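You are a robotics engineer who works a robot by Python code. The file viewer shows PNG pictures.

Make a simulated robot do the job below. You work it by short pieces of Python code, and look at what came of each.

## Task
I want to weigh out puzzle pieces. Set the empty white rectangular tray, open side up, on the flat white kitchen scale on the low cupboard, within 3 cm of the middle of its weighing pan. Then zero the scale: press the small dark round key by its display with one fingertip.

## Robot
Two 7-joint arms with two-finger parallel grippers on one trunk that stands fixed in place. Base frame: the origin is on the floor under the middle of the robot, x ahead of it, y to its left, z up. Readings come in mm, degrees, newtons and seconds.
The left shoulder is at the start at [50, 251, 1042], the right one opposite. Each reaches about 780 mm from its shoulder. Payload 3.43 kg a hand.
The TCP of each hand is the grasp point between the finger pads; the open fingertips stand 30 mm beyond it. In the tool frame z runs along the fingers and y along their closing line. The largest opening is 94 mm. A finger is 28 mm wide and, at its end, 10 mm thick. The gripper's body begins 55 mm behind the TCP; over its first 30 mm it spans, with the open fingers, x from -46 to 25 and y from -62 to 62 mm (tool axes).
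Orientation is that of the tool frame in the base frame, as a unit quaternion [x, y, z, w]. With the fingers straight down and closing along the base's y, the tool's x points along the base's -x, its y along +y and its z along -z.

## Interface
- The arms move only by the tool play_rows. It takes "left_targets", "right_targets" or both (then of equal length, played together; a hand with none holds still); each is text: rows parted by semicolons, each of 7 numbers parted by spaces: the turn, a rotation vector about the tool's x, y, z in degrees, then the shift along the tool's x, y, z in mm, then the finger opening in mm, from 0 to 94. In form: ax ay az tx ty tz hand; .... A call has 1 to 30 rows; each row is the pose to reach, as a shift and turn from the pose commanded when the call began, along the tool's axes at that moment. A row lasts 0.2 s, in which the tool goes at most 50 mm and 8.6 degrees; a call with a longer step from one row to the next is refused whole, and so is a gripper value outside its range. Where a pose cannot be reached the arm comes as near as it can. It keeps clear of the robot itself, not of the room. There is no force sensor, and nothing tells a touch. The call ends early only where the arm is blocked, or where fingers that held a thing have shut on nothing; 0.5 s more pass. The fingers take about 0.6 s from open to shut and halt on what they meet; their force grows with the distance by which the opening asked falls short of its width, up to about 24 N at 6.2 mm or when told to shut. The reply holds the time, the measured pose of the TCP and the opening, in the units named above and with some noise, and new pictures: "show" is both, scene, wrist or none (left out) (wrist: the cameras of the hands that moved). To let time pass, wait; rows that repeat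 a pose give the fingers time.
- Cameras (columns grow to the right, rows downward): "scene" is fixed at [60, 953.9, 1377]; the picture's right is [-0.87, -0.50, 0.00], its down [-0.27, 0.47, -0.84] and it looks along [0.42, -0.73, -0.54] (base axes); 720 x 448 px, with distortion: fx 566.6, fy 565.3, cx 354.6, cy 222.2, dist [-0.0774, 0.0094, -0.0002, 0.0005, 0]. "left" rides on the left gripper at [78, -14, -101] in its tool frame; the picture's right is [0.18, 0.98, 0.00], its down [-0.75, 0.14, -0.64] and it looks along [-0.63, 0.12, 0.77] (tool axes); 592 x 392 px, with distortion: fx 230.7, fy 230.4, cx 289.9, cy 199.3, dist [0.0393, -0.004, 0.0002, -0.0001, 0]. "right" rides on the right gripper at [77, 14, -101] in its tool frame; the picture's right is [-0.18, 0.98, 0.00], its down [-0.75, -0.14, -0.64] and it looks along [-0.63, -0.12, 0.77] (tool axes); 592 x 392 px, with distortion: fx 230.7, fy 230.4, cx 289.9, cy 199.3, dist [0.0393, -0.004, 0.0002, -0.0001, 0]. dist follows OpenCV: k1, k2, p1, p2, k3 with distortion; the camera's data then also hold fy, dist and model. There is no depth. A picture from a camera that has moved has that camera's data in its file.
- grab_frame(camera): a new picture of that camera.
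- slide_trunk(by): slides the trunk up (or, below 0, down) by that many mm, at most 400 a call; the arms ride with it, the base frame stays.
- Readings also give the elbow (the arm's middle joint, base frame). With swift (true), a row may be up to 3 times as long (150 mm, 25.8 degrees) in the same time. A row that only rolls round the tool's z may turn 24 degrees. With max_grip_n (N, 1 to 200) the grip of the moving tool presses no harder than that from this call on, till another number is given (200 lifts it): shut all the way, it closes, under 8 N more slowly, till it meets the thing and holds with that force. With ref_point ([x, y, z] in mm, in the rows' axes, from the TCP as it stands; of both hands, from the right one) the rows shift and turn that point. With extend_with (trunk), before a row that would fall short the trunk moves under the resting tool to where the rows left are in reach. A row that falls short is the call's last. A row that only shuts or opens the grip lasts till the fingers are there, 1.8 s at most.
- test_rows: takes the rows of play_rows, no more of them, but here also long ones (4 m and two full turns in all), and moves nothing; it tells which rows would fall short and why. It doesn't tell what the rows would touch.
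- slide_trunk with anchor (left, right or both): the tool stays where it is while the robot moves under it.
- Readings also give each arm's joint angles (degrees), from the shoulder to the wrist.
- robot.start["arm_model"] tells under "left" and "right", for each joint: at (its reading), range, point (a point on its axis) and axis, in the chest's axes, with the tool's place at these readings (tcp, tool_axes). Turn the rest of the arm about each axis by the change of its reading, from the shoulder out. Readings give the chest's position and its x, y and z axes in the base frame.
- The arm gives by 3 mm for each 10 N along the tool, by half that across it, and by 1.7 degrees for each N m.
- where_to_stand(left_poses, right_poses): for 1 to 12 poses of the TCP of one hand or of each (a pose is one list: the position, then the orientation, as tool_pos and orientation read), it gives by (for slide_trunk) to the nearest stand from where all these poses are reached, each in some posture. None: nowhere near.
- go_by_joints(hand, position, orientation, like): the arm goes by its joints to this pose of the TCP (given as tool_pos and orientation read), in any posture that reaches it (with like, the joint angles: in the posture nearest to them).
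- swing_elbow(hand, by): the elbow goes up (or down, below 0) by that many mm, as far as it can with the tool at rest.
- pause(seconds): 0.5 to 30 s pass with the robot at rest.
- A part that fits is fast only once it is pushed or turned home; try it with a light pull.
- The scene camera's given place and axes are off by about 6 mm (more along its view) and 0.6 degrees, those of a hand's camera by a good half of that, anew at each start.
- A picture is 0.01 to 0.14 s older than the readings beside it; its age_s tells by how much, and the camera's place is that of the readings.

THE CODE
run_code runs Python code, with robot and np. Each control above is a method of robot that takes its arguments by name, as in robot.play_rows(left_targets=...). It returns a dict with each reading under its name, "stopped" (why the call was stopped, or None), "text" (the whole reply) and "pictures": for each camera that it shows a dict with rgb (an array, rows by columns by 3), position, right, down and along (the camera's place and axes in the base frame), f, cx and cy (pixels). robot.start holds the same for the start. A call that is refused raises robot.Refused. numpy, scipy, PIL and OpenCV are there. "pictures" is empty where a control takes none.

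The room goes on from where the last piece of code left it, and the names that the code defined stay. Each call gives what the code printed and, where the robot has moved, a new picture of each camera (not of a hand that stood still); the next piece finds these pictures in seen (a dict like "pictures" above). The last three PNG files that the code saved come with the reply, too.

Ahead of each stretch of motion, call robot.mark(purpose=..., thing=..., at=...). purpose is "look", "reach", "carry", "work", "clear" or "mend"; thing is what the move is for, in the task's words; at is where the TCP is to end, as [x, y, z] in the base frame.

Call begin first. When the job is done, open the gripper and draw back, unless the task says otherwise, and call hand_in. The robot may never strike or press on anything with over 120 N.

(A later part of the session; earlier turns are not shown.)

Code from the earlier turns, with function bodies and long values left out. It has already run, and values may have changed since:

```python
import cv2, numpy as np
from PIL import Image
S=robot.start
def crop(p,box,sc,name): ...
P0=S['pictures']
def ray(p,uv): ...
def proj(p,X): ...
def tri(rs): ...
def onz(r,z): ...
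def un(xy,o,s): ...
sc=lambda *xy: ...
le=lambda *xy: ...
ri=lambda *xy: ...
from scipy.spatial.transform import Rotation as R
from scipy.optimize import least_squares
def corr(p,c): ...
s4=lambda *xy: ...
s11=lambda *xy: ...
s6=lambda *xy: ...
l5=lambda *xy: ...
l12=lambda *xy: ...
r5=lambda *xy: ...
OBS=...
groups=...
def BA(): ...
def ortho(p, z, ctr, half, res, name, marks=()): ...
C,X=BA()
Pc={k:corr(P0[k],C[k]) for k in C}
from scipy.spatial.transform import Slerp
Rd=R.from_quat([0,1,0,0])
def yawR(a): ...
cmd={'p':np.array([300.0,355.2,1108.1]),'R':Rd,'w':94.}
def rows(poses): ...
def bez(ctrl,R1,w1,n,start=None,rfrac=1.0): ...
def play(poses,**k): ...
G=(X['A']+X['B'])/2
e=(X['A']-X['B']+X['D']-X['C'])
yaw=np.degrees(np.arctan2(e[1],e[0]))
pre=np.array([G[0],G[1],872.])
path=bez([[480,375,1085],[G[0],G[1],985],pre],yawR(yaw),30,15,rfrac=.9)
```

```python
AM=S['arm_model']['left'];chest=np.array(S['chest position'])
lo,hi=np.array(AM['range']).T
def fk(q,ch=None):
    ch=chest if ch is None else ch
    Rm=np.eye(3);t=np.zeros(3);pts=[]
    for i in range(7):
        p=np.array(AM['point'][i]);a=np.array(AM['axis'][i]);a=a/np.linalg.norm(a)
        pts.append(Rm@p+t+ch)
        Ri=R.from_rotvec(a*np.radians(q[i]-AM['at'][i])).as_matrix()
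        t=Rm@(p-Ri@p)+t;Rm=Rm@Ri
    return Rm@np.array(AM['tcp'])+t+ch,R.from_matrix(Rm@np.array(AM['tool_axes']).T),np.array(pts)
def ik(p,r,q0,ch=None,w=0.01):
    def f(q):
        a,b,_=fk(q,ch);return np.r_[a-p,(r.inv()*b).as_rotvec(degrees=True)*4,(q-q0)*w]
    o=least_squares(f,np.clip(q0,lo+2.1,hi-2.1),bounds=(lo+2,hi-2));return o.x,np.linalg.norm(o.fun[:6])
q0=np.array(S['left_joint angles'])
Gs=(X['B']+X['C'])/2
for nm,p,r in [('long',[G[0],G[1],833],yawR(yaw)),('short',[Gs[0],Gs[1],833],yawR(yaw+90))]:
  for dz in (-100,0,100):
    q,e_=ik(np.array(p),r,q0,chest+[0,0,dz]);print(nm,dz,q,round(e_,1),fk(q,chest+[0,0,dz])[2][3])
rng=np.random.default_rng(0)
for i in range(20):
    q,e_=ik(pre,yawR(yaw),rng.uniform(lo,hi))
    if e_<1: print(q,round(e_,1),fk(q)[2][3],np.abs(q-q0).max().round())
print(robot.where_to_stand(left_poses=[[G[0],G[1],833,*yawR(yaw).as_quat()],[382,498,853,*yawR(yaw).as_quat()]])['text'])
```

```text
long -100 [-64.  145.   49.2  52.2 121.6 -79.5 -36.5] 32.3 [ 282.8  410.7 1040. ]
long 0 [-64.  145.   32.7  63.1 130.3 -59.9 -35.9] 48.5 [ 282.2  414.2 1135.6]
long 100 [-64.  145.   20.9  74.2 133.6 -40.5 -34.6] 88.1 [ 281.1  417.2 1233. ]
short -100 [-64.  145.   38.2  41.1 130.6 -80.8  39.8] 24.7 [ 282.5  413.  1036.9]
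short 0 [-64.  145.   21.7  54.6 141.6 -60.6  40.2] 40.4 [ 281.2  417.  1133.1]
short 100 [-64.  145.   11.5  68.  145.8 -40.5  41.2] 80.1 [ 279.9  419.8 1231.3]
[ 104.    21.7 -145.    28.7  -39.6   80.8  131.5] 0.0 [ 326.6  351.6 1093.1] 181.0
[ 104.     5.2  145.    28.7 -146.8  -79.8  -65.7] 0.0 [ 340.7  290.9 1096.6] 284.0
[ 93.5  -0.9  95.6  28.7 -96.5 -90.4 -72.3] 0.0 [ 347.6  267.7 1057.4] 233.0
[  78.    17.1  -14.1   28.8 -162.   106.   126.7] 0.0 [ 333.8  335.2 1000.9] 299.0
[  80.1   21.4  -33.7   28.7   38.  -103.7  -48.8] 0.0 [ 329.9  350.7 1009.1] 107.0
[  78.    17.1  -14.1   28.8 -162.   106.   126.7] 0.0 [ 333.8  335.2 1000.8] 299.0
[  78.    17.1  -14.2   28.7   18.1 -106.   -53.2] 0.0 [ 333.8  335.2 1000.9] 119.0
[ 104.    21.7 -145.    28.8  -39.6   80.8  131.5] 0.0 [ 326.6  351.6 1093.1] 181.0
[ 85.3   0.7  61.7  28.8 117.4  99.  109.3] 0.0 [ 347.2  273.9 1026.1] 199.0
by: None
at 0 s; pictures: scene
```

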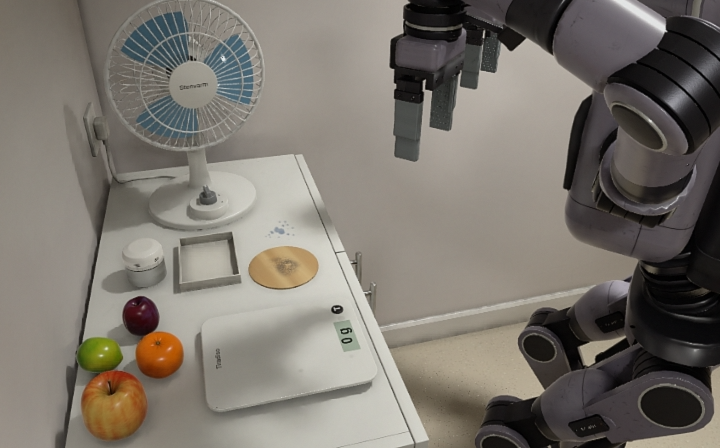

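```python
Q=[float(v) for v in yawR(yaw).as_quat()]
for p in ([G[0],G[1],833],[G[0],G[1],890],[590,384,900],[560,384,900],[382,498,853]):
    r=robot.where_to_stand(left_poses=[[*map(float,p),*Q]]);print(p,r['text'])
for tgt in ([G[0],G[1],890.],[590,390,900.]):
  for q3 in (-70,-90,-110):
    q,e_=ik(np.array(tgt),yawR(yaw),np.array([92,27,q3,30,-q3,-90,-45.]))
    print(tgt,q,round(e_,2))
    for s in np.linspace(0,1,9):
        a,b,pts=fk(q0+(q-q0)*s);print('  ',a,np.round(b.apply([0,0,1]),2).tolist(),pts[3],pts[5])
```

```text
[np.float64(611.6920452818615), np.float64(383.8286133339258), 833] by: None
[np.float64(611.6920452818615), np.float64(383.8286133339258), 890] by: None
[590, 384, 900] by: None
[560, 384, 900] by: 0.0
[382, 498, 853] by: 0.0
[np.float64(611.6920452818615), np.float64(383.8286133339258), 890.0] [ 89.3  26.  -70.3  27.7  72.4 -98.3 -44.3] 0.0
   [ 300.4  356.5 1108.4] [0.0, -0.0, -1.0] [  46.8  479.3 1234.7] [ 300.1  356.5 1298.4]
   [ 323.5  441.6 1107.4] [0.17, -0.17, -0.97] [  30.2  518.2 1175. ] [ 290.5  474.3 1291.6]
   [ 345.5  513.2 1068.9] [0.28, -0.3, -0.91] [  37.1  542.3 1110.3] [ 292.3  570.3 1242.2]
   [ 378.4  552.2 1004.3] [0.31, -0.4, -0.86] [  67.3  550.  1050.9] [ 319.2  627.9 1168.2]
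   [424.5 551.7 934.1] [0.27, -0.47, -0.84] [ 116.2  541.2 1006. ] [ 372.6  640.3 1094. ]
   [477.5 518.6 878. ] [0.18, -0.48, -0.86] [176.2 516.3 982.2] [ 442.7  610.5 1040.6]
   [529.  469.1 848.1] [0.08, -0.42, -0.9] [237.3 477.  982.3] [ 514.3  549.  1019.9]
   [574.1 420.6 850.7] [0.0, -0.26, -0.97] [ 290.   426.  1004.8] [ 573.8  469.5 1034.3]
   [611.7 383.8 890. ] [0.0, 0.0, -1.0] [ 325.9  366.1 1044.4] [ 611.7  383.9 1080. ]
[np.float64(611.6920452818615), np.float64(383.8286133339258), 890.0] [ 94.   26.8 -90.2  27.7  90.2 -93.9 -43.6] 0.0
   [ 300.4  356.5 1108.4] [0.0, -0.0, -1.0] [  46.8  479.3 1234.7] [ 300.1  356.5 1298.4]
   [ 321.5  439.6 1100.2] [0.15, -0.21, -0.97] [  29.   518.4 1174.5] [ 293.4  479.8 1283.7]
   [ 343.9  505.1 1054.1] [0.24, -0.37, -0.9] [  35.9  542.5 1109.3] [ 298.5  576.2 1224.4]
   [378.  534.9 984.2] [0.26, -0.49, -0.83] [  67.1  550.1 1050.1] [ 329.1  628.6 1142.1]
   [424.3 525.2 912.4] [0.21, -0.57, -0.8] [ 117.4  541.  1006.7] [ 385.   632.7 1064.1]
   [475.3 487.2 857.6] [0.11, -0.57, -0.81] [178.3 516.  985.9] [ 454.5  595.9 1012.1]
   [524.1 440.8 830.8] [0.01, -0.48, -0.87] [239.5 477.1 989.9] [522.6 532.9 996.9]
   [569.3 404.  838.8] [-0.04, -0.29, -0.96] [ 290.8  426.8 1016.7] [ 577.7  459.  1020.5]
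   [611.7 383.8 890. ] [0.0, 0.0, -1.0] [ 324.2  368.5 1060.3] [ 611.7  383.9 1080. ]
[np.float64(611.6920452818615), np.float64(383.8286133339258), 890.0] [  98.7   26.  -110.1   27.7  108.   -89.5  -44.3] 0.0
   [ 300.4  356.5 1108.4] [0.0, -0.0, -1.0] [  46.8  479.3 1234.7] [ 300.1  356.5 1298.4]
   [ 319.7  437.5 1092.8] [0.12, -0.25, -0.96] [  28.1  519.  1173.1] [ 296.1  485.9 1275. ]
   [ 342.4  496.6 1039. ] [0.2, -0.45, -0.87] [  35.6  543.1 1106.6] [ 304.4  582.4 1204.2]
   [377.7 516.4 963.6] [0.21, -0.59, -0.78] [  68.5  550.1 1047. ] [ 338.6  628.3 1112.1]
   [423.3 496.9 889.9] [0.14, -0.66, -0.74] [ 121.   539.9 1005. ] [ 396.4  622.8 1029.5]
   [471.1 454.1 835.7] [0.03, -0.66, -0.75] [183.5 513.7 987.4] [464.5 579.  978.7]
   [516.9 411.8 811.1] [-0.06, -0.55, -0.83] [244.7 474.  996.1] [529.  515.9 969.5]
   [563.2 387.8 824.7] [-0.09, -0.32, -0.94] [ 294.   423.6 1028. ] [ 580.5  449.1 1003.8]
   [611.7 383.8 890. ] [0.0, -0.0, -1.0] [ 323.7  366.  1076.2] [ 611.7  383.9 1080. ]
[590, 390, 900.0] [  87.8   34.4  -69.8   43.1   74.7 -101.4  -37.7] 0.0
   [ 300.4  356.5 1108.4] [0.0, -0.0, -1.0] [  46.8  479.3 1234.7] [ 300.1  356.5 1298.4]
   [ 318.1  434.5 1104.4] [0.15, -0.15, -0.98] [  29.2  515.7 1179.7] [ 290.4  462.5 1290.3]
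   [ 336.1  498.6 1069.6] [0.23, -0.26, -0.94] [  32.8  539.6 1119.8] [ 291.6  548.8 1247.3]
   [ 364.1  534.9 1013.5] [0.26, -0.36, -0.9] [  57.6  549.7 1063.7] [ 314.6  602.5 1184. ]
   [404.7 538.2 952.6] [0.23, -0.42, -0.88] [ 100.2  545.7 1019.6] [ 361.2  617.8 1119.6]
   [453.5 513.2 902.5] [0.15, -0.43, -0.89] [154.6 527.7 993.5] [ 424.1  595.7 1071.1]
   [503.4 471.6 873.6] [0.07, -0.38, -0.92] [212.5 497.  988.5] [ 490.9  543.4 1049.1]
   [549.6 427.3 871.5] [0.0, -0.23, -0.97] [ 265.7  455.3 1004.6] [ 549.2  471.3 1056.4]
   [590. 390. 900.] [-0.0, -0.0, -1.0] [ 306.5  404.8 1038.1] [ 590.   390.1 1090. ]
[590, 390, 900.0] [ 95.1  35.4 -90.   43.1  90.7 -95.1 -36.9] 0.0
   [ 300.4  356.5 1108.4] [0.0, -0.0, -1.0] [  46.8  479.3 1234.7] [ 300.1  356.5 1298.4]
   [ 316.5  433.2 1098.8] [0.13, -0.18, -0.97] [  27.2  515.8 1179.2] [ 291.9  468.2 1283.9]
   [ 334.8  492.5 1057.8] [0.21, -0.33, -0.92] [  30.3  539.7 1118.8] [ 295.2  555.7 1232.5]
   [364.7 520.8 997.2] [0.23, -0.44, -0.87] [  56.2  549.8 1063.3] [ 321.7  605.4 1161.8]
   [406.9 515.5 934.8] [0.18, -0.51, -0.84] [ 100.7  545.7 1021.4] [ 371.8  613.3 1093.9]
   [455.2 484.8 885.9] [0.1, -0.52, -0.85] [156.5 527.9 999.5] [ 435.7  583.9 1046.8]
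   [503.1 444.2 859.9] [0.02, -0.44, -0.9] [ 214.8  497.8 1000.6] [ 500.2  528.6 1030.1]
   [548.  409.7 862.4] [-0.03, -0.27, -0.96] [ 266.2  457.3 1023.6] [ 554.   460.5 1045.4]
   [590. 390. 900.] [-0.0, -0.0, -1.0] [ 303.2  408.6 1064. ] [ 590.   390.1 1090. ]
[590, 390, 900.0] [ 102.5   34.4 -110.2   43.1  106.5  -88.9  -37.8] 0.0
   [ 300.4  356.5 1108.4] [0.0, -0.0, -1.0] [  46.8  479.3 1234.7] [ 300.1  356.5 1298.4]
   [ 315.1  431.7 1092.7] [0.11, -0.23, -0.97] [  25.5  516.5 1177.5] [ 293.4  474.7 1276.5]
   [ 334.5  485.4 1044.9] [0.19, -0.41, -0.89] [  29.2  540.5 1115.4] [ 299.2  563.  1214.7]
   [366.7 504.4 979.3] [0.19, -0.54, -0.82] [  57.4  550.  1059.5] [ 330.1  607.1 1134.9]
   [410.2 488.7 915.2] [0.14, -0.61, -0.78] [ 105.   544.8 1019.7] [ 383.9  605.3 1062.8]
   [457.1 451.3 867.2] [0.05, -0.61, -0.79] [ 163.3  525.7 1002.7] [ 448.5  567.6 1017.3]
   [502.1 412.6 843.5] [-0.04, -0.51, -0.86] [ 221.8  494.4 1010.9] [ 510.   509.9 1006.5]
   [545.8 390.  850.6] [-0.07, -0.3, -0.95] [ 270.6  453.3 1042. ] [ 559.   447.7 1031.2]
   [590. 390. 900.] [-0.0, -0.0, -1.0] [ 301.8  404.8 1090.1] [ 590.   390.1 1090. ]
at 0 s; pictures: scene
```

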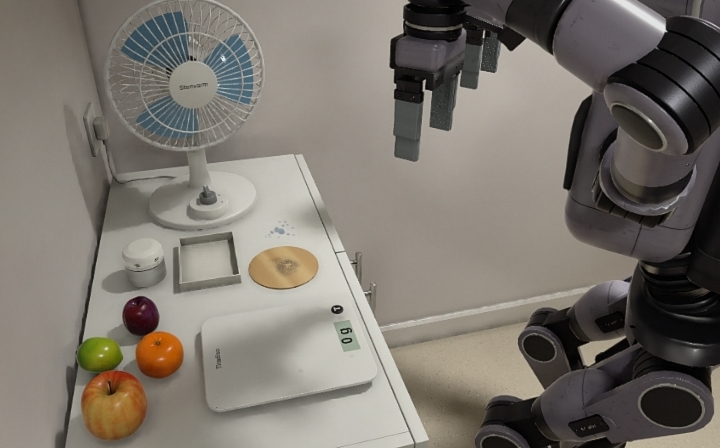

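```python
def leanR(y,l): return yawR(y)*R.from_euler('y',-l,degrees=True)
print(Gs,np.round(leanR(yaw+90,15).as_matrix(),2).tolist())
for l in (10,14,18,22):
    Rg=leanR(yaw+90,l)
    tcp=np.array([Gs[0],Gs[1],806])-Rg.apply([0,0,30])
    q,e_=ik(tcp,Rg,q0);print(l,tcp,q,round(e_,1))
    path=bez([[470,410,1080],tcp+[0,0,140],tcp+[0,0,45]],Rg,30,15,rfrac=.9)
    d=np.array([369-599,576-461,0])
    print(robot.test_rows(left_targets=rows(path+[(tcp,Rg,20),(tcp+[0,0,60],Rg,20),(tcp+d+[0,0,60],Rg,20),(tcp+d+[0,0,20],Rg,20)]))['text'])
print(robot.test_rows(left_targets=rows([([G[0],G[1],833],yawR(yaw),20)]))['text'])
```

```text
[599.3 461.5 814.2] [[-0.68, -0.71, 0.18], [-0.69, 0.7, 0.18], [-0.26, 0.0, -0.97]]
10 [595.6 457.8 835.5] [-64.  145.   24.5  58.2 130.1 -55.7  48.6] 18.9
left hand would fall short: row 16, 17 (row 16: joint 1, 2 at its end (1 is at the shoulder); short by 42.0 mm and 0.0 degrees; another posture of the arm reaches the last pose; with extend_with the robot looks for a place from which the rows are in reach)
14 [594.2 456.3 835.1] [-64.  145.   25.4  60.3 124.7 -53.6  53.1] 11.7
left hand would fall short: row 16 (row 16: joint 1, 2 at its end (1 is at the shoulder); short by 8.0 mm and 0.0 degrees; another posture of the arm reaches the last pose; with extend_with the robot looks for a place from which the rows are in reach)
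18 [592.8 454.9 834.5] [-64.  145.   26.1  62.5 118.6 -51.6  58.3] 5.2
every row is in reach
22 [591.4 453.5 833.8] [-63.9 145.   26.5  65.3 111.9 -49.7  64.4] 0.0
every row is in reach
left hand would fall short: row 1 (row 1: joint 1, 2 at its end (1 is at the shoulder); short by 56.0 mm and 6.0 degrees; another posture of the arm reaches the last pose; with extend_with the robot looks for a place from which the rows are in reach)
at 0 s; pictures: scene
```

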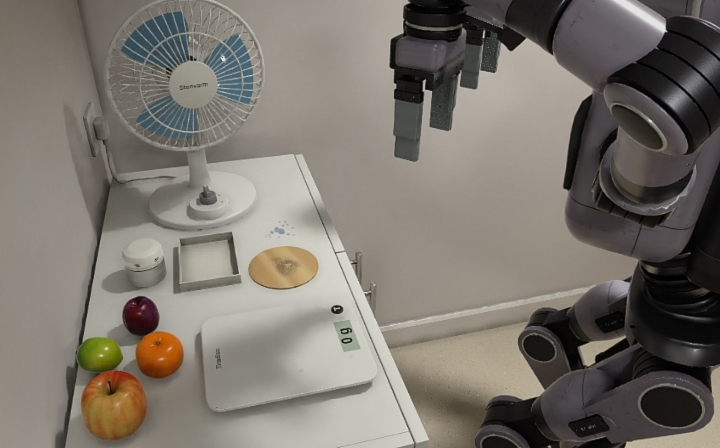

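```python
Rg=leanR(yaw+90,20)
u=np.array([np.cos(np.radians(yaw)),np.sin(np.radians(yaw)),0]);v=np.array([-u[1],u[0],0])
tcp=np.array([Gs[0],Gs[1],807])+4*v-Rg.apply([0,0,30])
pre=tcp-Rg.apply([0,0,36])
path=bez([[450,390,1070],tcp-Rg.apply([0,0,150]),pre],Rg,34,15,rfrac=.9)
t=robot.test_rows(left_targets=rows(path+[(tcp-[0,0,4],Rg,20)]))['text'];print(tcp,pre,t)
if 'every row' in t:
    robot.mark(purpose='reach',thing='empty white rectangular tray',at=[float(a) for a in tcp])
    r1=play(path)
```

```text
[594.9 457.  835.2] [586.3 448.3 869. ] every row is in reach
time: 3.5
left_tool_pos: [586.6, 447.0, 869.0]
left_orientation: [-0.381, 0.908, 0.067, 0.161]
left_width: 33.7
left_joint angles: [-61.2, 142.2, 32.1, 65.7, 110.1, -57.2, 62.7]
left_elbow: [272.0, 424.8, 1145.2]
right_tool_pos: [340.1, 27.0, 1089.9]
right_orientation: [-0.001, 1.0, 0.001, 0.0]
right_width: 94.0
right_joint angles: [117.9, 2.5, -75.8, 82.5, -63.1, 107.2, -92.4]
right_elbow: [309.6, -245.5, 1185.1]
left joints allow a turn about the tool's z of: [230.0, -110.0]
trunk travel left (down, up): [-257.0, 174.0]
chest position: [0.3, -1.3, 1042.7]
chest axes: [[1.0, 0.0, 0.0001], [0.0, 1.0, 0.0], [-0.0001, 0.0, 1.0]]
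cmd [586.3 448.3 869. ] [-0.38, 0.908, 0.067, 0.16]
at 4 s; pictures: scene, left
```

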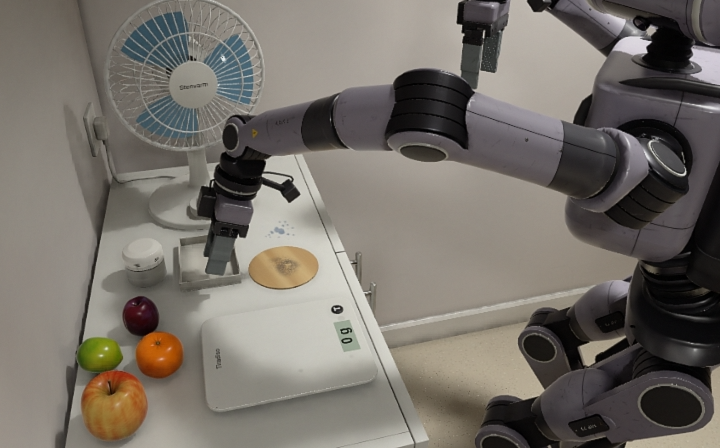

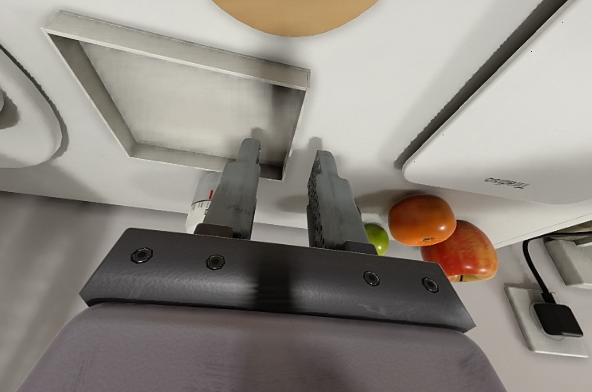

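```python
P1=dict(seen)
L1=corr(P1['left'],C['left'])
for n in ['A','B','C','D','Ab','Bb','Cb']: print(n,proj(L1,X[n]))
crop(P1['left'],(30,0,190,180),6,'a.png')
crop(P1['left'],(220,50,360,200),7,'b.png')
crop(P1['scene'],(160,220,260,305),11,'c.png')
```

```text
A [[44.2 21.1]]
B [[308.5  80.1]]
C [[281.7 176.8]]
D [[129.6 152. ]]
Ab [[58.6  3.4]]
Bb [[311.2  62.9]]
Cb [[286.3 164.6]]
at 4 s; pictures: a.png, b.png, c.png
```

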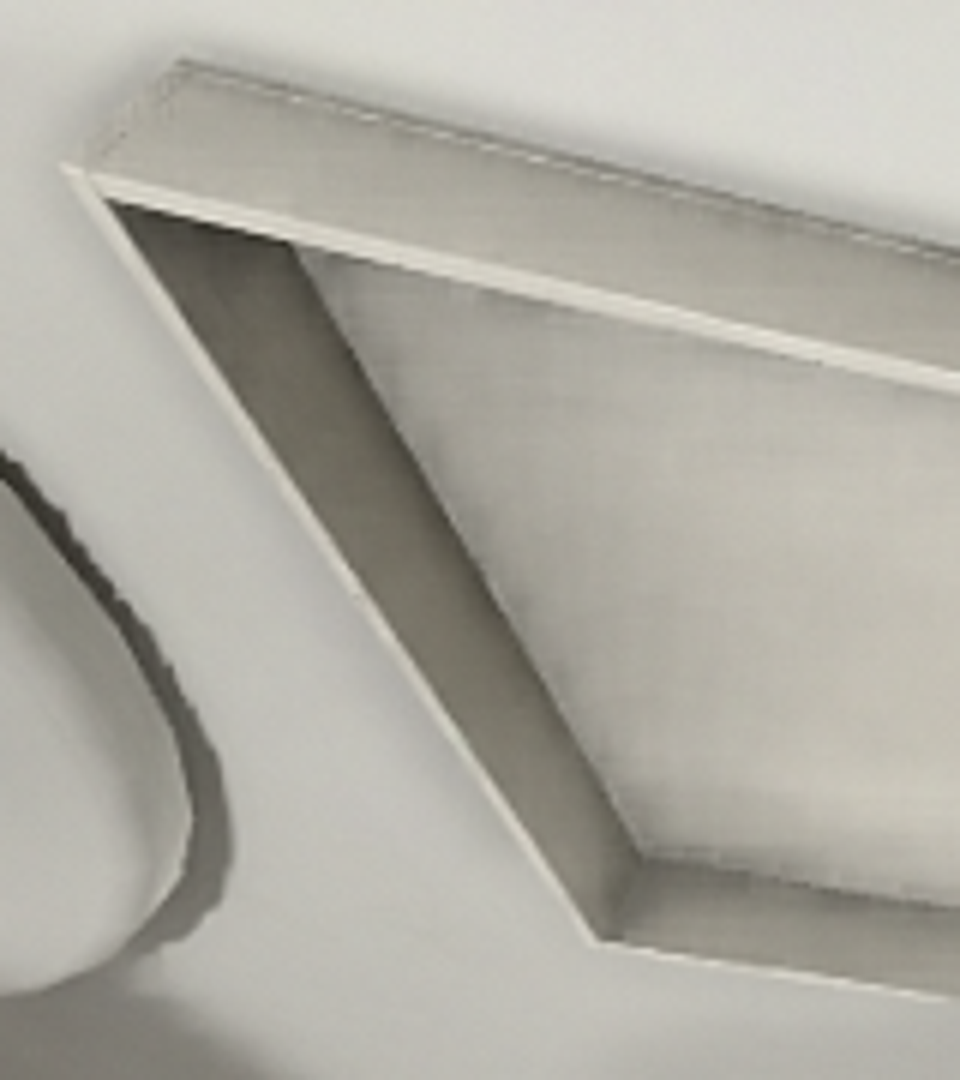

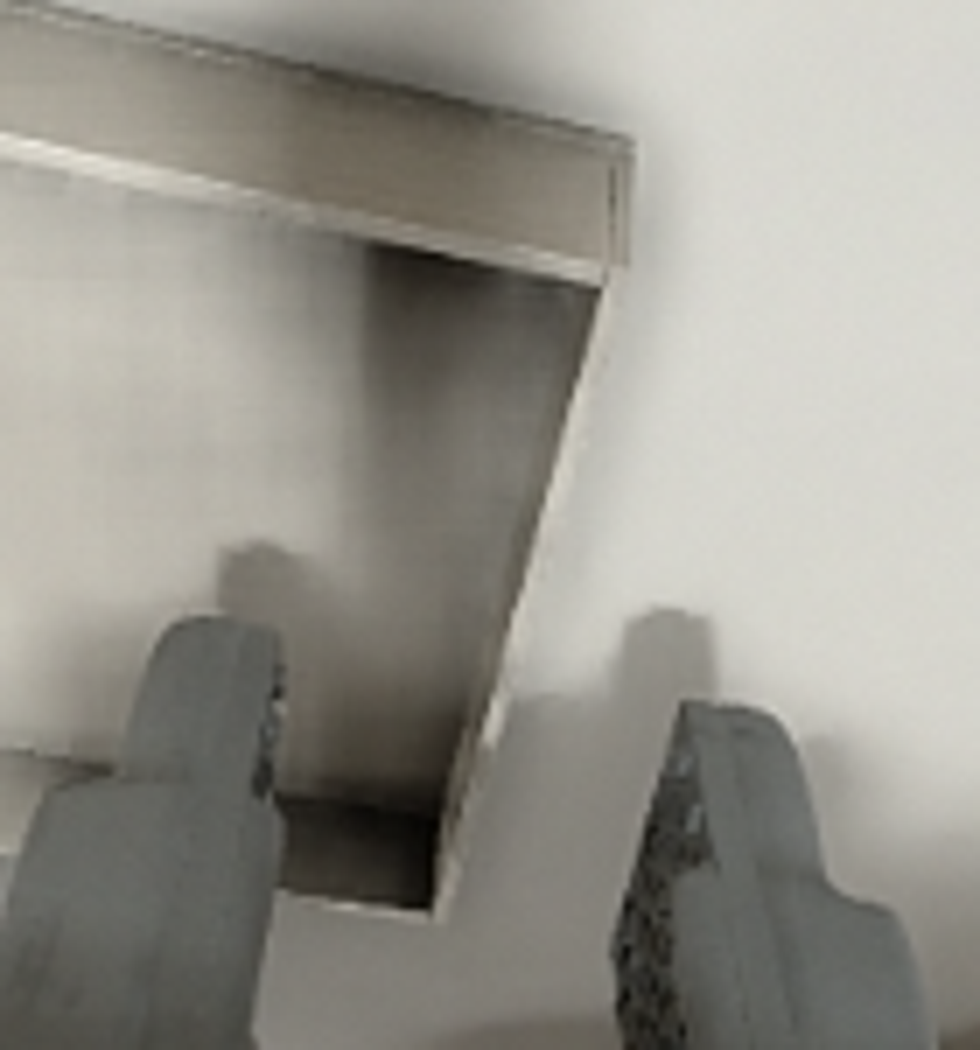

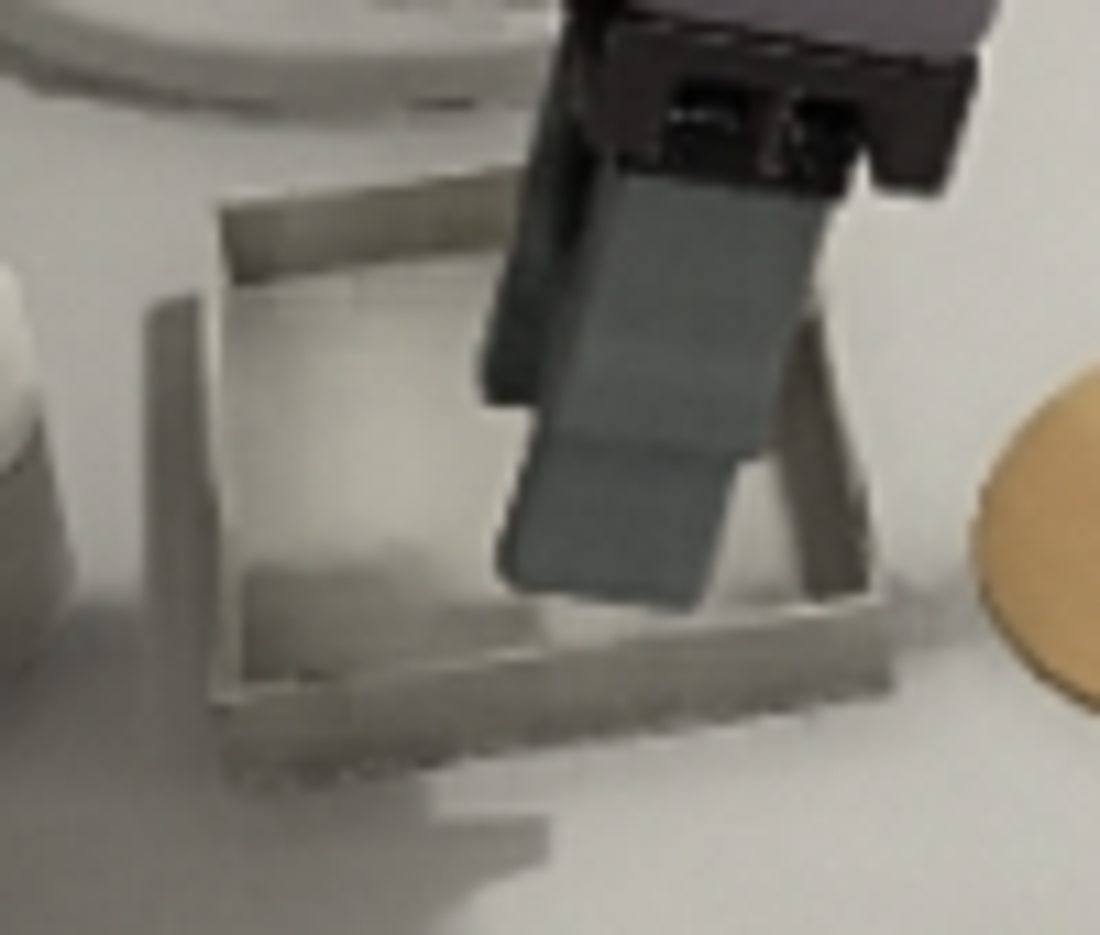

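```python
la=lambda *xy:('left',P1['left'],un(xy,(30,0),6))
lb=lambda *xy:('left',P1['left'],un(xy,(220,50),7))
OBS['A'].append(la(59,162));OBS['Ab'].append(la(181,59));OBS['D'].append(la(592,946))
OBS['B'].append(lb(628,268));OBS['Bb'].append(lb(636,141));OBS['C'].append(lb(443,922))
# known points on the robot: (camera, picture, uv, base point)
def toolpt(r,h,t): return np.array(r[h+'_tool_pos'])+R.from_quat(r[h+'_orientation']).apply(t)
KN=[('scene',P0['scene'],un((215,955),(370,0),6),toolpt(S,'left',[0,55,29.5])),
('scene',P0['scene'],un((415,773),(370,0),6),toolpt(S,'left',[0,-47,30])),
('scene',P0['scene'],un((592,527),(370,0),6),toolpt(S,'right',[0,55,29.5])),
('scene',P0['scene'],un((708,432),(370,0),6),toolpt(S,'right',[0,-47,30])),
('scene',P1['scene'],un((595,601),(160,220),11),toolpt(r1,'left',[0,25,29.5]))]
for c,p,uv,Xk in KN: print(np.array(uv)-proj(corr(p,C[c]),Xk))
def BA():
    names=list(OBS);cams=['scene','left','right']
    X0=np.array([tri([ray(p,uv) for c,p,uv in OBS[n]])[0] for n in names])
    def res(x):
        C=dict(zip(cams,x[:18].reshape(3,6)));X=dict(zip(names,x[18:].reshape(-1,3)))
        r=[C['scene']/[3.5,3.5,6,.45,.45,.45],C['left']/[2,2,3,.25,.25,.25],C['right']/[2,2,3,.25,.25,.25]]
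        for n in names:
            for c,p,uv in OBS[n]: r.append((proj(corr(p,C[c]),X[n])[0]-uv)/0.5)
        for c,p,uv,Xk in KN: r.append((proj(corr(p,C[c]),Xk)[0]-uv)/1.0)
        for g in groups.values():
            z=np.array([X[n][2] for n in g]);r.append((z-z.mean())/0.5)
        return np.concatenate(r)
    o=least_squares(res,np.r_[np.zeros(18),X0.ravel()],loss='soft_l1')
    C=dict(zip(cams,o.x[:18].reshape(3,6)));X=dict(zip(names,o.x[18:].reshape(-1,3)))
    sd=np.sqrt(np.diag(np.linalg.inv(o.jac.T@o.jac)))[18:].reshape(-1,3)
    print('cost',o.cost)
    for c in cams: print(c,np.round(C[c],2).tolist())
    for i,n in enumerate(names): print(n,X[n],sd[i],[round(float(np.linalg.norm(proj(corr(p,C[c]),X[n])[0]-uv)),1) for c,p,uv in OBS[n]])
    return C,X
C,X=BA()
for c,p,uv,Xk in KN: print(np.array(uv)-proj(corr(p,C[c]),Xk))
L1=corr(P1['left'],C['left'])
for t,uv in [([13,17,30],(682,701)),([13,-17,30],(281,628)),([-13,17,30],(612,945))]:
    print(proj(L1,toolpt(r1,'left',t)),proj(P1['left'],toolpt(r1,'left',t)),un(uv,(220,50),7))
```

```text
[[-0.5 -2.6]]
[[-0.9 -3. ]]
[[-0.9 -1.5]]
[[-1.3 -1.2]]
[[-0.9  1. ]]
cost 21.962165059852147
scene [1.39, 3.71, -0.82, 0.03, 0.43, -0.29]
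left [1.84, -1.09, 1.02, -0.22, -0.04, 0.03]
right [1.82, -0.58, -2.93, 0.15, 0.07, 0.05]
key [386.6 424.2 819.6] [1.4 1.3 2. ] [0.1, 0.1]
stain [599.5 276.9 800.9] [1.8 1.5 1.7] [0.4, 0.1, 0.1]
st2 [570.3 274.9 800.9] [1.7 1.4 1.7] [0.2, 0.1, 0.1]
st3 [580.  277.7 800.8] [1.7 1.4 1.7] [0.1, 0.1, 0.1]
gap [478.  278.9 800.3] [1.4 1.6 1.8] [1.3, 0.6, 0.7]
gap2 [464.  268.7 800.3] [1.5 1.5 1.8] [1.2, 0.2, 0.4]
A [654.1 340.7 818.3] [1.8 1.2 1.7] [0.4, 0.3, 0.3, 0.1]
B [563.5 430.6 818.3] [1.4 1.1 1.6] [0.2, 0.6, 0.1, 0.1]
C [629.4 496.3 818.2] [1.7 1.2 1.6] [0.2, 0.3, 0.5, 0.2]
D [719.3 406.7 818.6] [2.1 1.2 1.7] [0.2, 0.3, 0.2]
Bb [563.4 431.2 801.1] [1.5 1.1 1.7] [0.6, 0.5, 0.6, 0.2]
Ab [654.8 340.5 800.8] [1.9 1.2 1.7] [1.3, 0.2, 0.2]
Cb [630.  498.8 801. ] [2.3 1.6 1.8] [0.4, 1.6]
d1 [376.9 450.4 819.1] [1.3 1.3 1.9] [0.2, 0.1]
d2 [360.1 434.1 819.1] [1.3 1.3 1.9] [0.1, 0.2]
d3 [318.2 476.2 819.1] [1.1 1.3 1.9] [0.0, 0.0]
d4 [334.7 492.4 819.1] [1.2 1.2 1.9] [0.1, 0.1]
spot [365.9 549.  819. ] [1.3 1.2 1.9] [0.1, 0.1]
spot2 [322.5 493.6 818.9] [1.2 1.3 1.9] [0.3, 0.4]
[[ 0.2 -0.6]]
[[-0.1 -1.1]]
[[0.2 0. ]]
[[-0.1  0.3]]
[[-0.7  0.4]]
[[317.1 148.6]] [[319.8 148.1]] (317.0, 149.71428571428572)
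[[261.8 139. ]] [[265.  138.6]] (259.7142857142857, 139.28571428571428)
[[307.3 182.4]] [[309.7 181.8]] (307.0, 184.57142857142858)
at 4 s; pictures: none, as the robot has not moved
```

```python
Gs=(X['B']+X['C'])/2+0.85*u
tcp=np.array([Gs[0],Gs[1],809.2])+4*v-Rg.apply([0,0,30])+[-0.3,1.0,0]
path=bez([tcp],Rg,20,4)
robot.mark(purpose='reach',thing='empty white rectangular tray',at=[float(a) for a in tcp])
r2=play(path+[(tcp,Rg,0)])
```

```text
time: 5.4
left_tool_pos: [594.5, 459.8, 837.9]
left_orientation: [-0.381, 0.908, 0.067, 0.16]
left_width: 1.1
left_joint angles: [-66.6, 142.6, 32.9, 61.4, 110.7, -54.5, 60.8]
left_elbow: [279.3, 423.8, 1123.7]
right_tool_pos: [340.1, 27.1, 1089.9]
right_orientation: [-0.001, 1.0, 0.0, 0.0]
right_width: 94.0
right_joint angles: [117.9, 2.5, -75.8, 82.5, -63.1, 107.2, -92.4]
right_elbow: [309.6, -245.5, 1185.1]
left joints allow a turn about the tool's z of: [230.0, -110.0]
trunk travel left (down, up): [-257.0, 174.0]
chest position: [0.4, -1.3, 1042.7]
chest axes: [[1.0, 0.0, 0.0], [0.0, 1.0, 0.0], [0.0, 0.0, 1.0]]
cmd [592.4 459.4 837.4] [-0.38, 0.908, 0.067, 0.16]
at 5 s; pictures: scene, left
```

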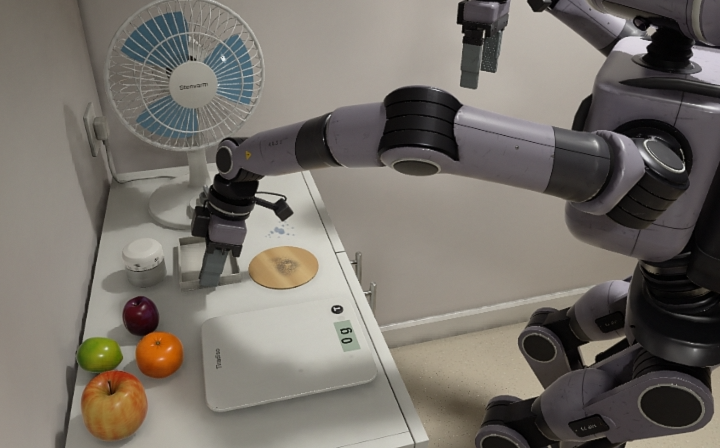

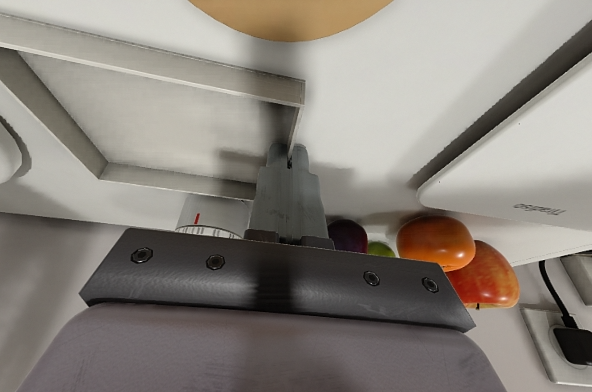

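```python
P2=dict(seen)
Pc={k:corr(P0[k],C[k]) for k in C}
zp=819.1
ortho(Pc['scene'],zp,(410,525),150,0.3,'a.png',[(410,525)])
ortho(Pc['left'],zp,(410,525),150,0.3,'b.png',[(410,525)])
for nm,o in [('front',l5(650,205)),('front',l5(800,112)),('side+y',l5(1010,335)),('side-y',l5(560,545)),('back',l5(1000,600)),('back',s6(84,480)),('side+y',s6(640,660)),('side-y',s6(330,156))]:
    p=onz(ray(Pc[o[0]],o[2]),zp);print(nm,p,round(p@u,1),round(p@v,1))
print('key',X['key']@u,X['key']@v,'disp',X['d1']@v,(X['d1']+X['d4'])@u/2)
L2=corr(P2['left'],C['left'])
for n in ['B','C','D','Bb']: print(n,proj(L2,X[n]))
crop(P2['left'],(60,40,360,240),4,'c.png')
```

```text
front [326.8 444.5 819.1] -79.1 546.0
front [292.7 480.7 819.1] -128.7 547.9
side+y [346.1 580.5 819.1] -160.7 656.4
side-y [456.8 451.5 819.1] 8.7 642.2
back [449.8 635.1 819.1] -125.2 768.2
back [480.  605.8 819.1] -83.0 768.4
side+y [347.7 584.6 819.1] -162.4 660.5
side-y [500.7 495.4 819.1] 9.2 704.3
key -22.140056646692223 573.4868214921868 disp 585.3923842274631 -77.20799119153416
B [[303.3 105.4]]
C [[275.4 204.5]]
D [[ 94.2 179. ]]
Bb [[305.4  81.8]]
at 5 s; pictures: a.png, b.png, c.png
```

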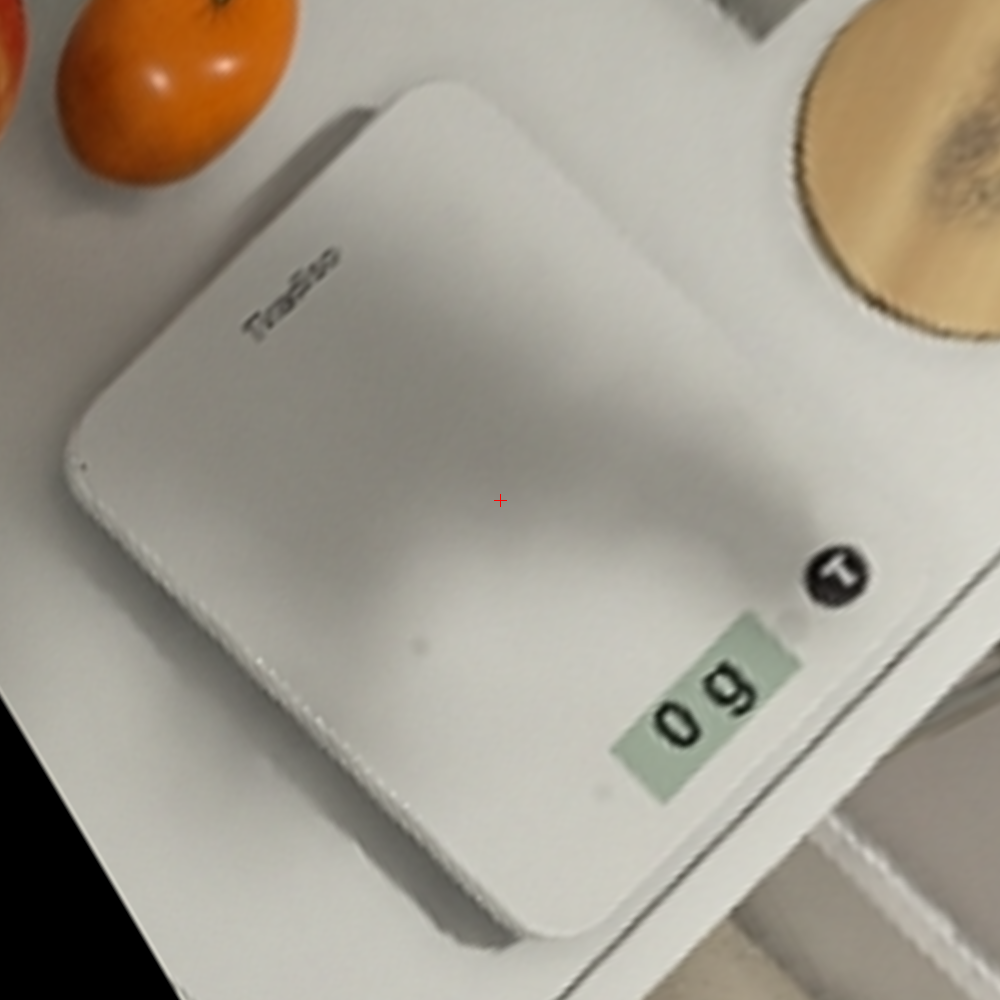

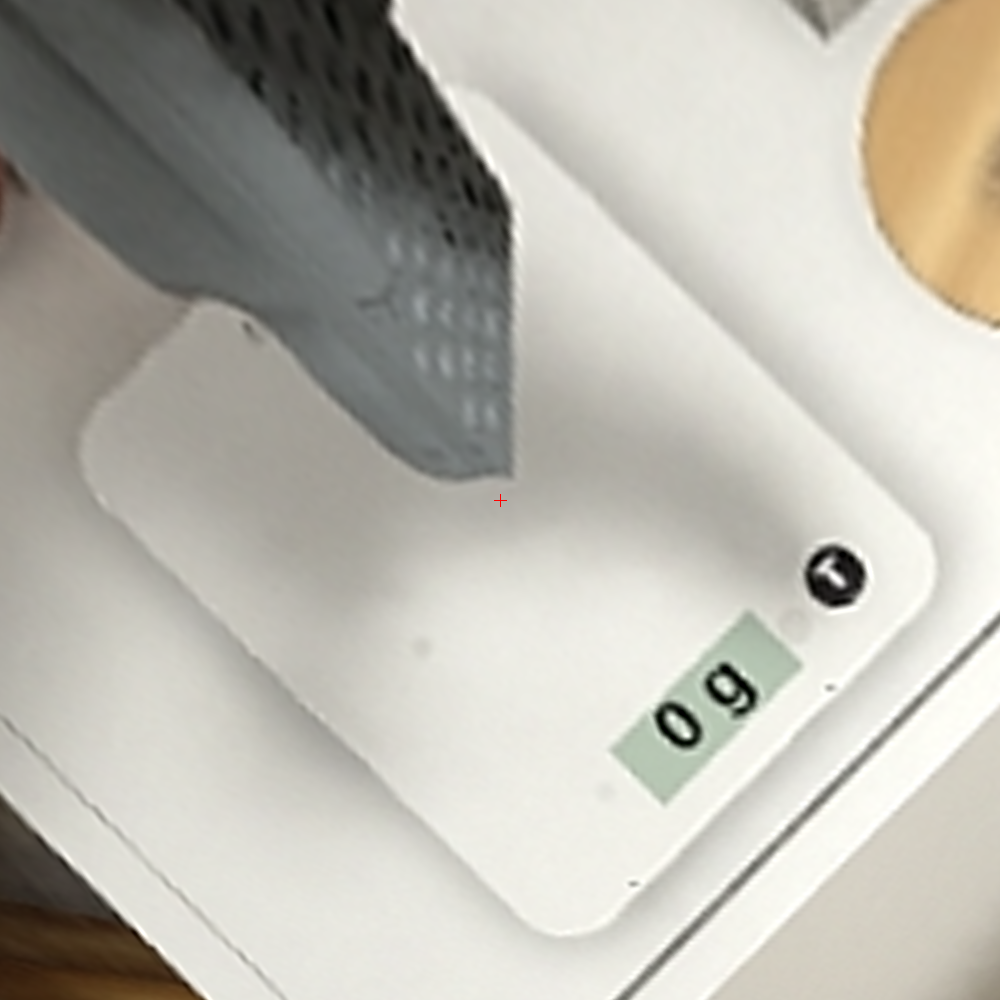

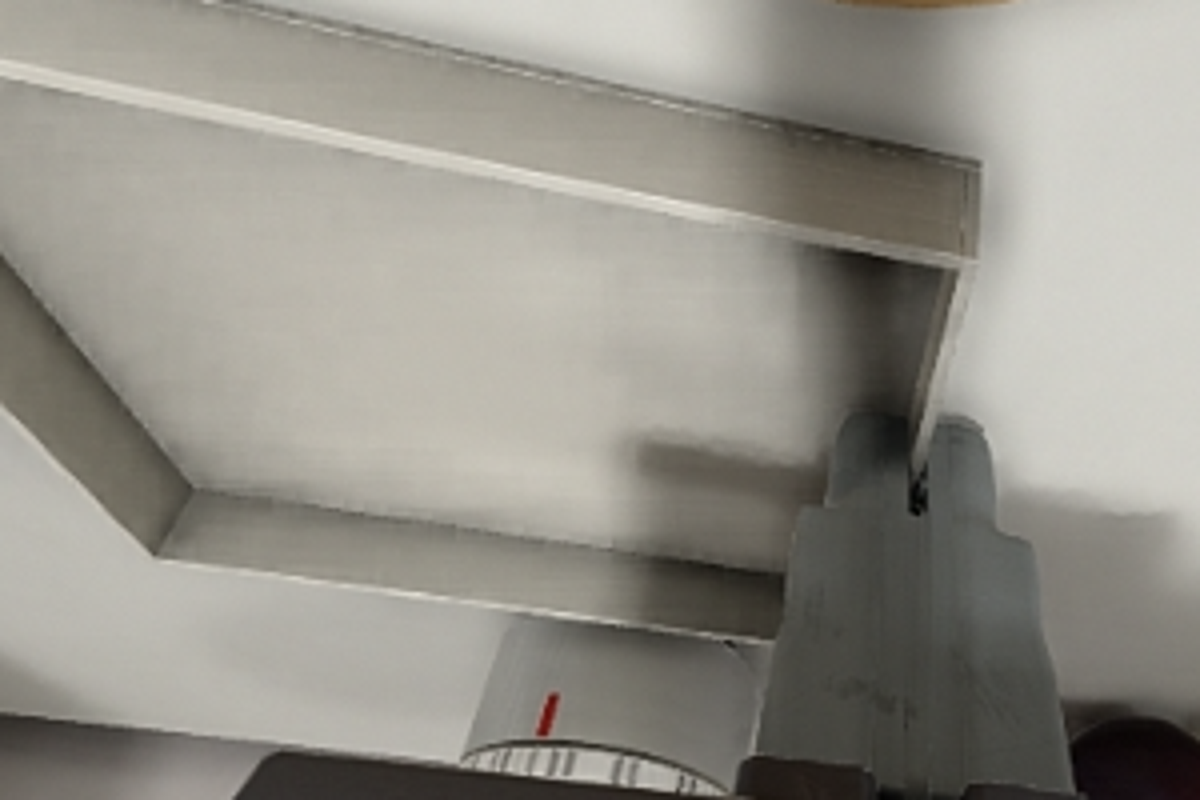

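```python
Tc=sum(X[n] for n in 'ABCD')/4
goal=-76*u+666*v
d=goal-Tc;d[2]=819.1-801.0
place=np.array(r2['left_tool_pos'])+d+[-0.3,1.0,0]
print(goal,place)
path=bez([tcp+[-5,-5,85],place+[20,-10,70],place+[0,0,14]],Rg,0,12)
t=robot.test_rows(left_targets=rows(path))['text'];print(t)
if 'every row' in t:
    robot.mark(purpose='carry',thing='empty white rectangular tray',at=[float(a) for a in place])
    r3=play(path)
```

```text
[413.2 527.9   0. ] [365.8 570.1 856. ]
every row is in reach
time: 8.2
left_tool_pos: [364.7, 569.1, 869.5]
left_orientation: [-0.381, 0.908, 0.067, 0.16]
left_width: 1.1
left_joint angles: [15.1, 109.0, -29.6, 106.1, 86.6, -61.0, 59.2]
left_elbow: [43.3, 536.1, 1134.2]
right_tool_pos: [340.2, 27.1, 1089.8]
right_orientation: [-0.001, 1.0, 0.0, 0.0]
right_width: 94.0
right_joint angles: [117.9, 2.5, -75.7, 82.4, -63.1, 107.3, -92.4]
right_elbow: [309.6, -245.5, 1185.1]
left joints allow a turn about the tool's z of: [230.0, -110.0]
trunk travel left (down, up): [-257.0, 174.0]
chest position: [0.4, -1.2, 1042.2]
chest axes: [[1.0, 0.0, -0.0001], [0.0, 1.0, -0.0001], [0.0001, 0.0001, 1.0]]
cmd [365.8 570.1 870. ] [-0.38, 0.908, 0.067, 0.16]
at 8 s; pictures: scene, left
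```

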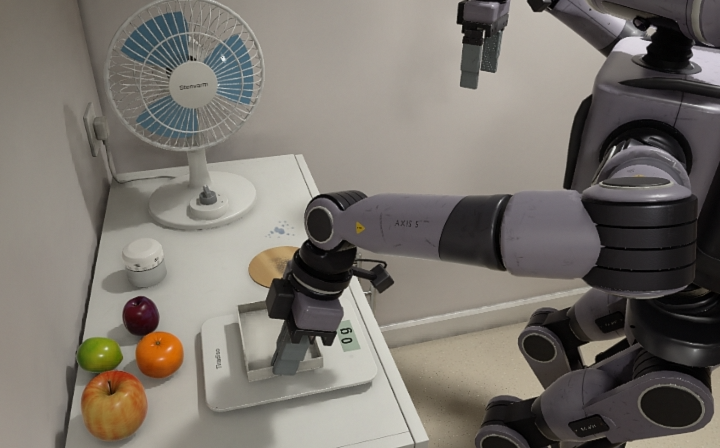

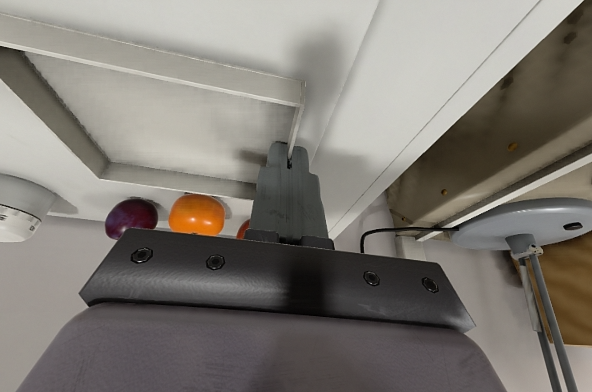

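```python
P3=dict(seen)
place2=place+[0.5,0,-0.3]
r4=play(bez([place2],Rg,0,3))
p=robot.grab_frame(camera='scene')['pictures']['scene']
crop(p,(190,285,390,425),6,'a.png')
```

```text
time: 9.1
left_tool_pos: [366.9, 569.1, 856.2]
left_orientation: [-0.382, 0.908, 0.068, 0.16]
left_width: 1.1
left_joint angles: [14.1, 107.7, -30.2, 106.1, 84.6, -59.9, 60.5]
left_elbow: [47.6, 536.7, 1124.4]
right_tool_pos: [340.1, 27.1, 1089.9]
right_orientation: [-0.001, 1.0, 0.0, 0.0]
right_width: 94.0
right_joint angles: [117.9, 2.5, -75.7, 82.4, -63.1, 107.3, -92.4]
right_elbow: [309.6, -245.5, 1185.1]
left joints allow a turn about the tool's z of: [230.0, -110.0]
trunk travel left (down, up): [-257.0, 174.0]
chest position: [0.4, -1.3, 1042.2]
chest axes: [[1.0, 0.0, 0.0], [0.0, 1.0, 0.0], [0.0, 0.0, 1.0]]
cmd [366.3 570.1 855.7] [-0.38, 0.908, 0.067, 0.16]
at 9 s; pictures: scene, left, a.png
```

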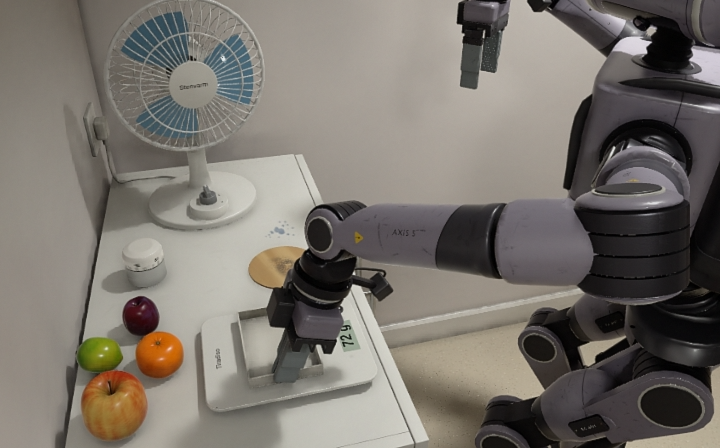

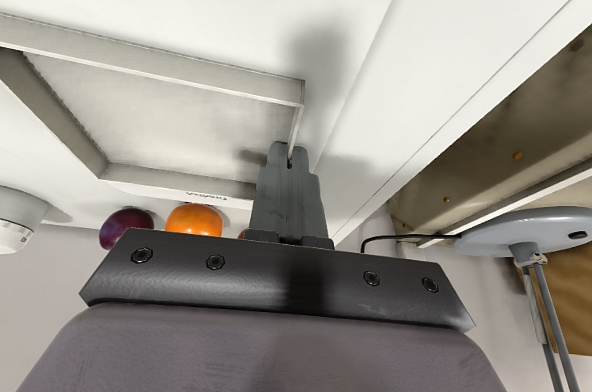

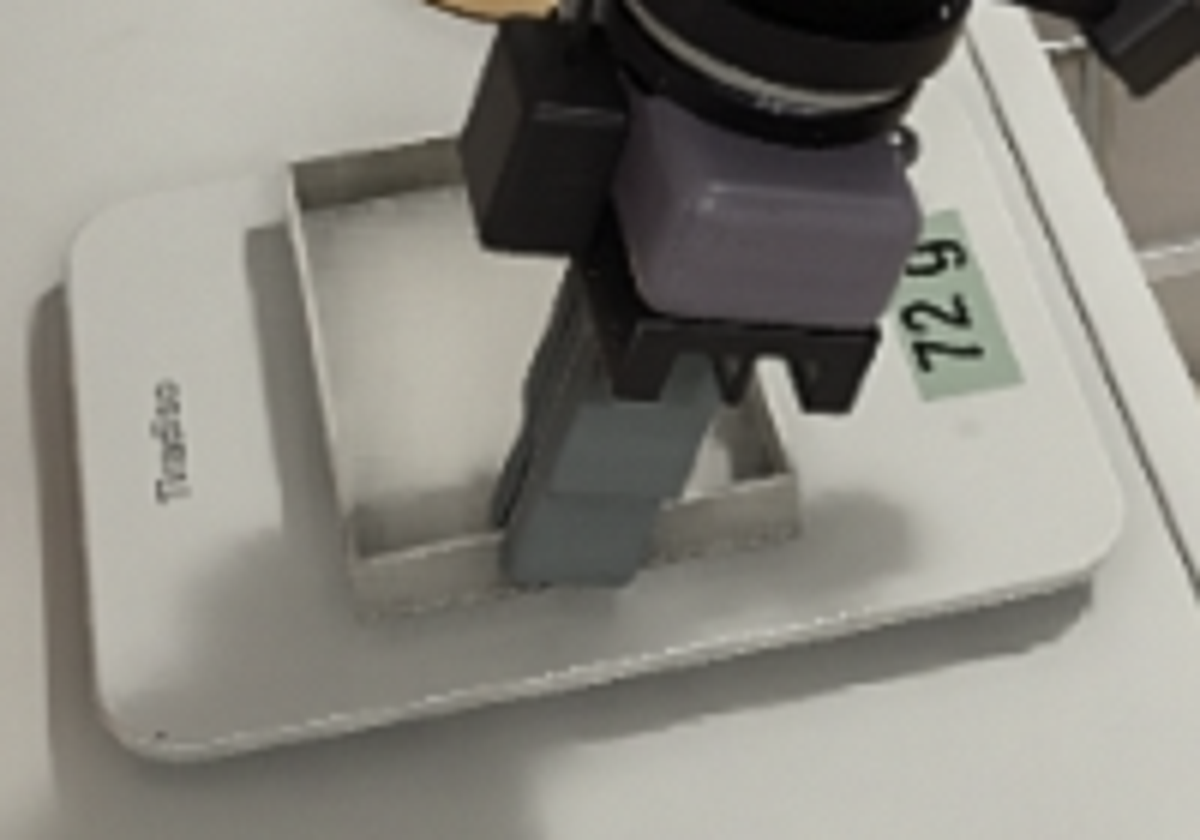

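```python
tipT=np.array([12.5,24,30.])
key=X['key'].copy()
press=key-Rg.apply(tipT)+[0,1.0,0]
prek=press+[0,0,20]
up=cmd['p']+[0,0,50]
path=[(cmd['p'],Rg,22)]+bez([cmd['p']+[0,0,75],prek+[0,10,45],prek],Rg,40,9,start=(cmd['p'],Rg,22))
for p_,_,w in path: print(round(p_@u),round(p_@v),round(p_[2]-32.5),round(w))
t=robot.test_rows(left_targets=rows(path+[(press-[0,0,5],Rg,40)]))['text'];print(t)
if 'every row' in t:
    robot.mark(purpose='clear',thing='empty white rectangular tray',at=[float(a) for a in cmd['p']])
    play(path[:1])
    robot.mark(purpose='reach',thing='small dark round key of the scale',at=[float(a) for a in press])
    r5=play(path[1:])
```

```text
-139 663 823 22
-138 663 834 23
-130 658 852 25
-113 647 867 27
-88 632 875 30
-61 616 876 32
-36 600 871 35
-15 587 862 37
-3 579 849 39
1 576 840 40
every row is in reach
time: 9.9
left_tool_pos: [366.9, 568.9, 856.1]
left_orientation: [-0.382, 0.908, 0.068, 0.16]
left_width: 22.0
left_joint angles: [14.1, 107.7, -30.2, 106.1, 84.6, -59.9, 60.5]
left_elbow: [47.6, 536.7, 1124.4]
right_tool_pos: [340.1, 27.0, 1089.9]
right_orientation: [-0.001, 1.0, 0.0, 0.0]
right_width: 94.0
right_joint angles: [117.9, 2.5, -75.7, 82.4, -63.1, 107.3, -92.4]
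right_elbow: [309.6, -245.5, 1185.1]
left joints allow a turn about the tool's z of: [230.0, -110.0]
trunk travel left (down, up): [-257.0, 174.0]
chest position: [0.4, -1.3, 1042.2]
chest axes: [[1.0, 0.0, 0.0], [0.0, 1.0, 0.0], [0.0, 0.0, 1.0]]
cmd [366.3 570.1 855.7] [-0.38, 0.908, 0.067, 0.16]
time: 12.1
left_tool_pos: [404.0, 409.1, 871.8]
left_orientation: [-0.379, 0.909, 0.067, 0.161]
left_width: 39.0
left_joint angles: [-28.2, 119.3, 16.5, 119.7, 84.3, -64.3, 92.4]
left_elbow: [141.4, 507.0, 1162.9]
right_tool_pos: [340.1, 27.1, 1089.9]
right_orientation: [-0.001, 1.0, 0.0, 0.0]
right_width: 94.0
right_joint angles: [117.9, 2.5, -75.7, 82.4, -63.1, 107.3, -92.4]
right_elbow: [309.6, -245.5, 1185.1]
left joints allow a turn about the tool's z of: [260.0, -80.0]
trunk travel left (down, up): [-257.0, 174.0]
chest position: [0.5, -1.3, 1042.3]
chest axes: [[1.0, 0.0, -0.0001], [0.0, 1.0, 0.0], [0.0001, 0.0, 1.0]]
cmd [404.8 409.4 872.1] [-0.38, 0.908, 0.067, 0.16]
at 12 s; pictures: scene, left
```

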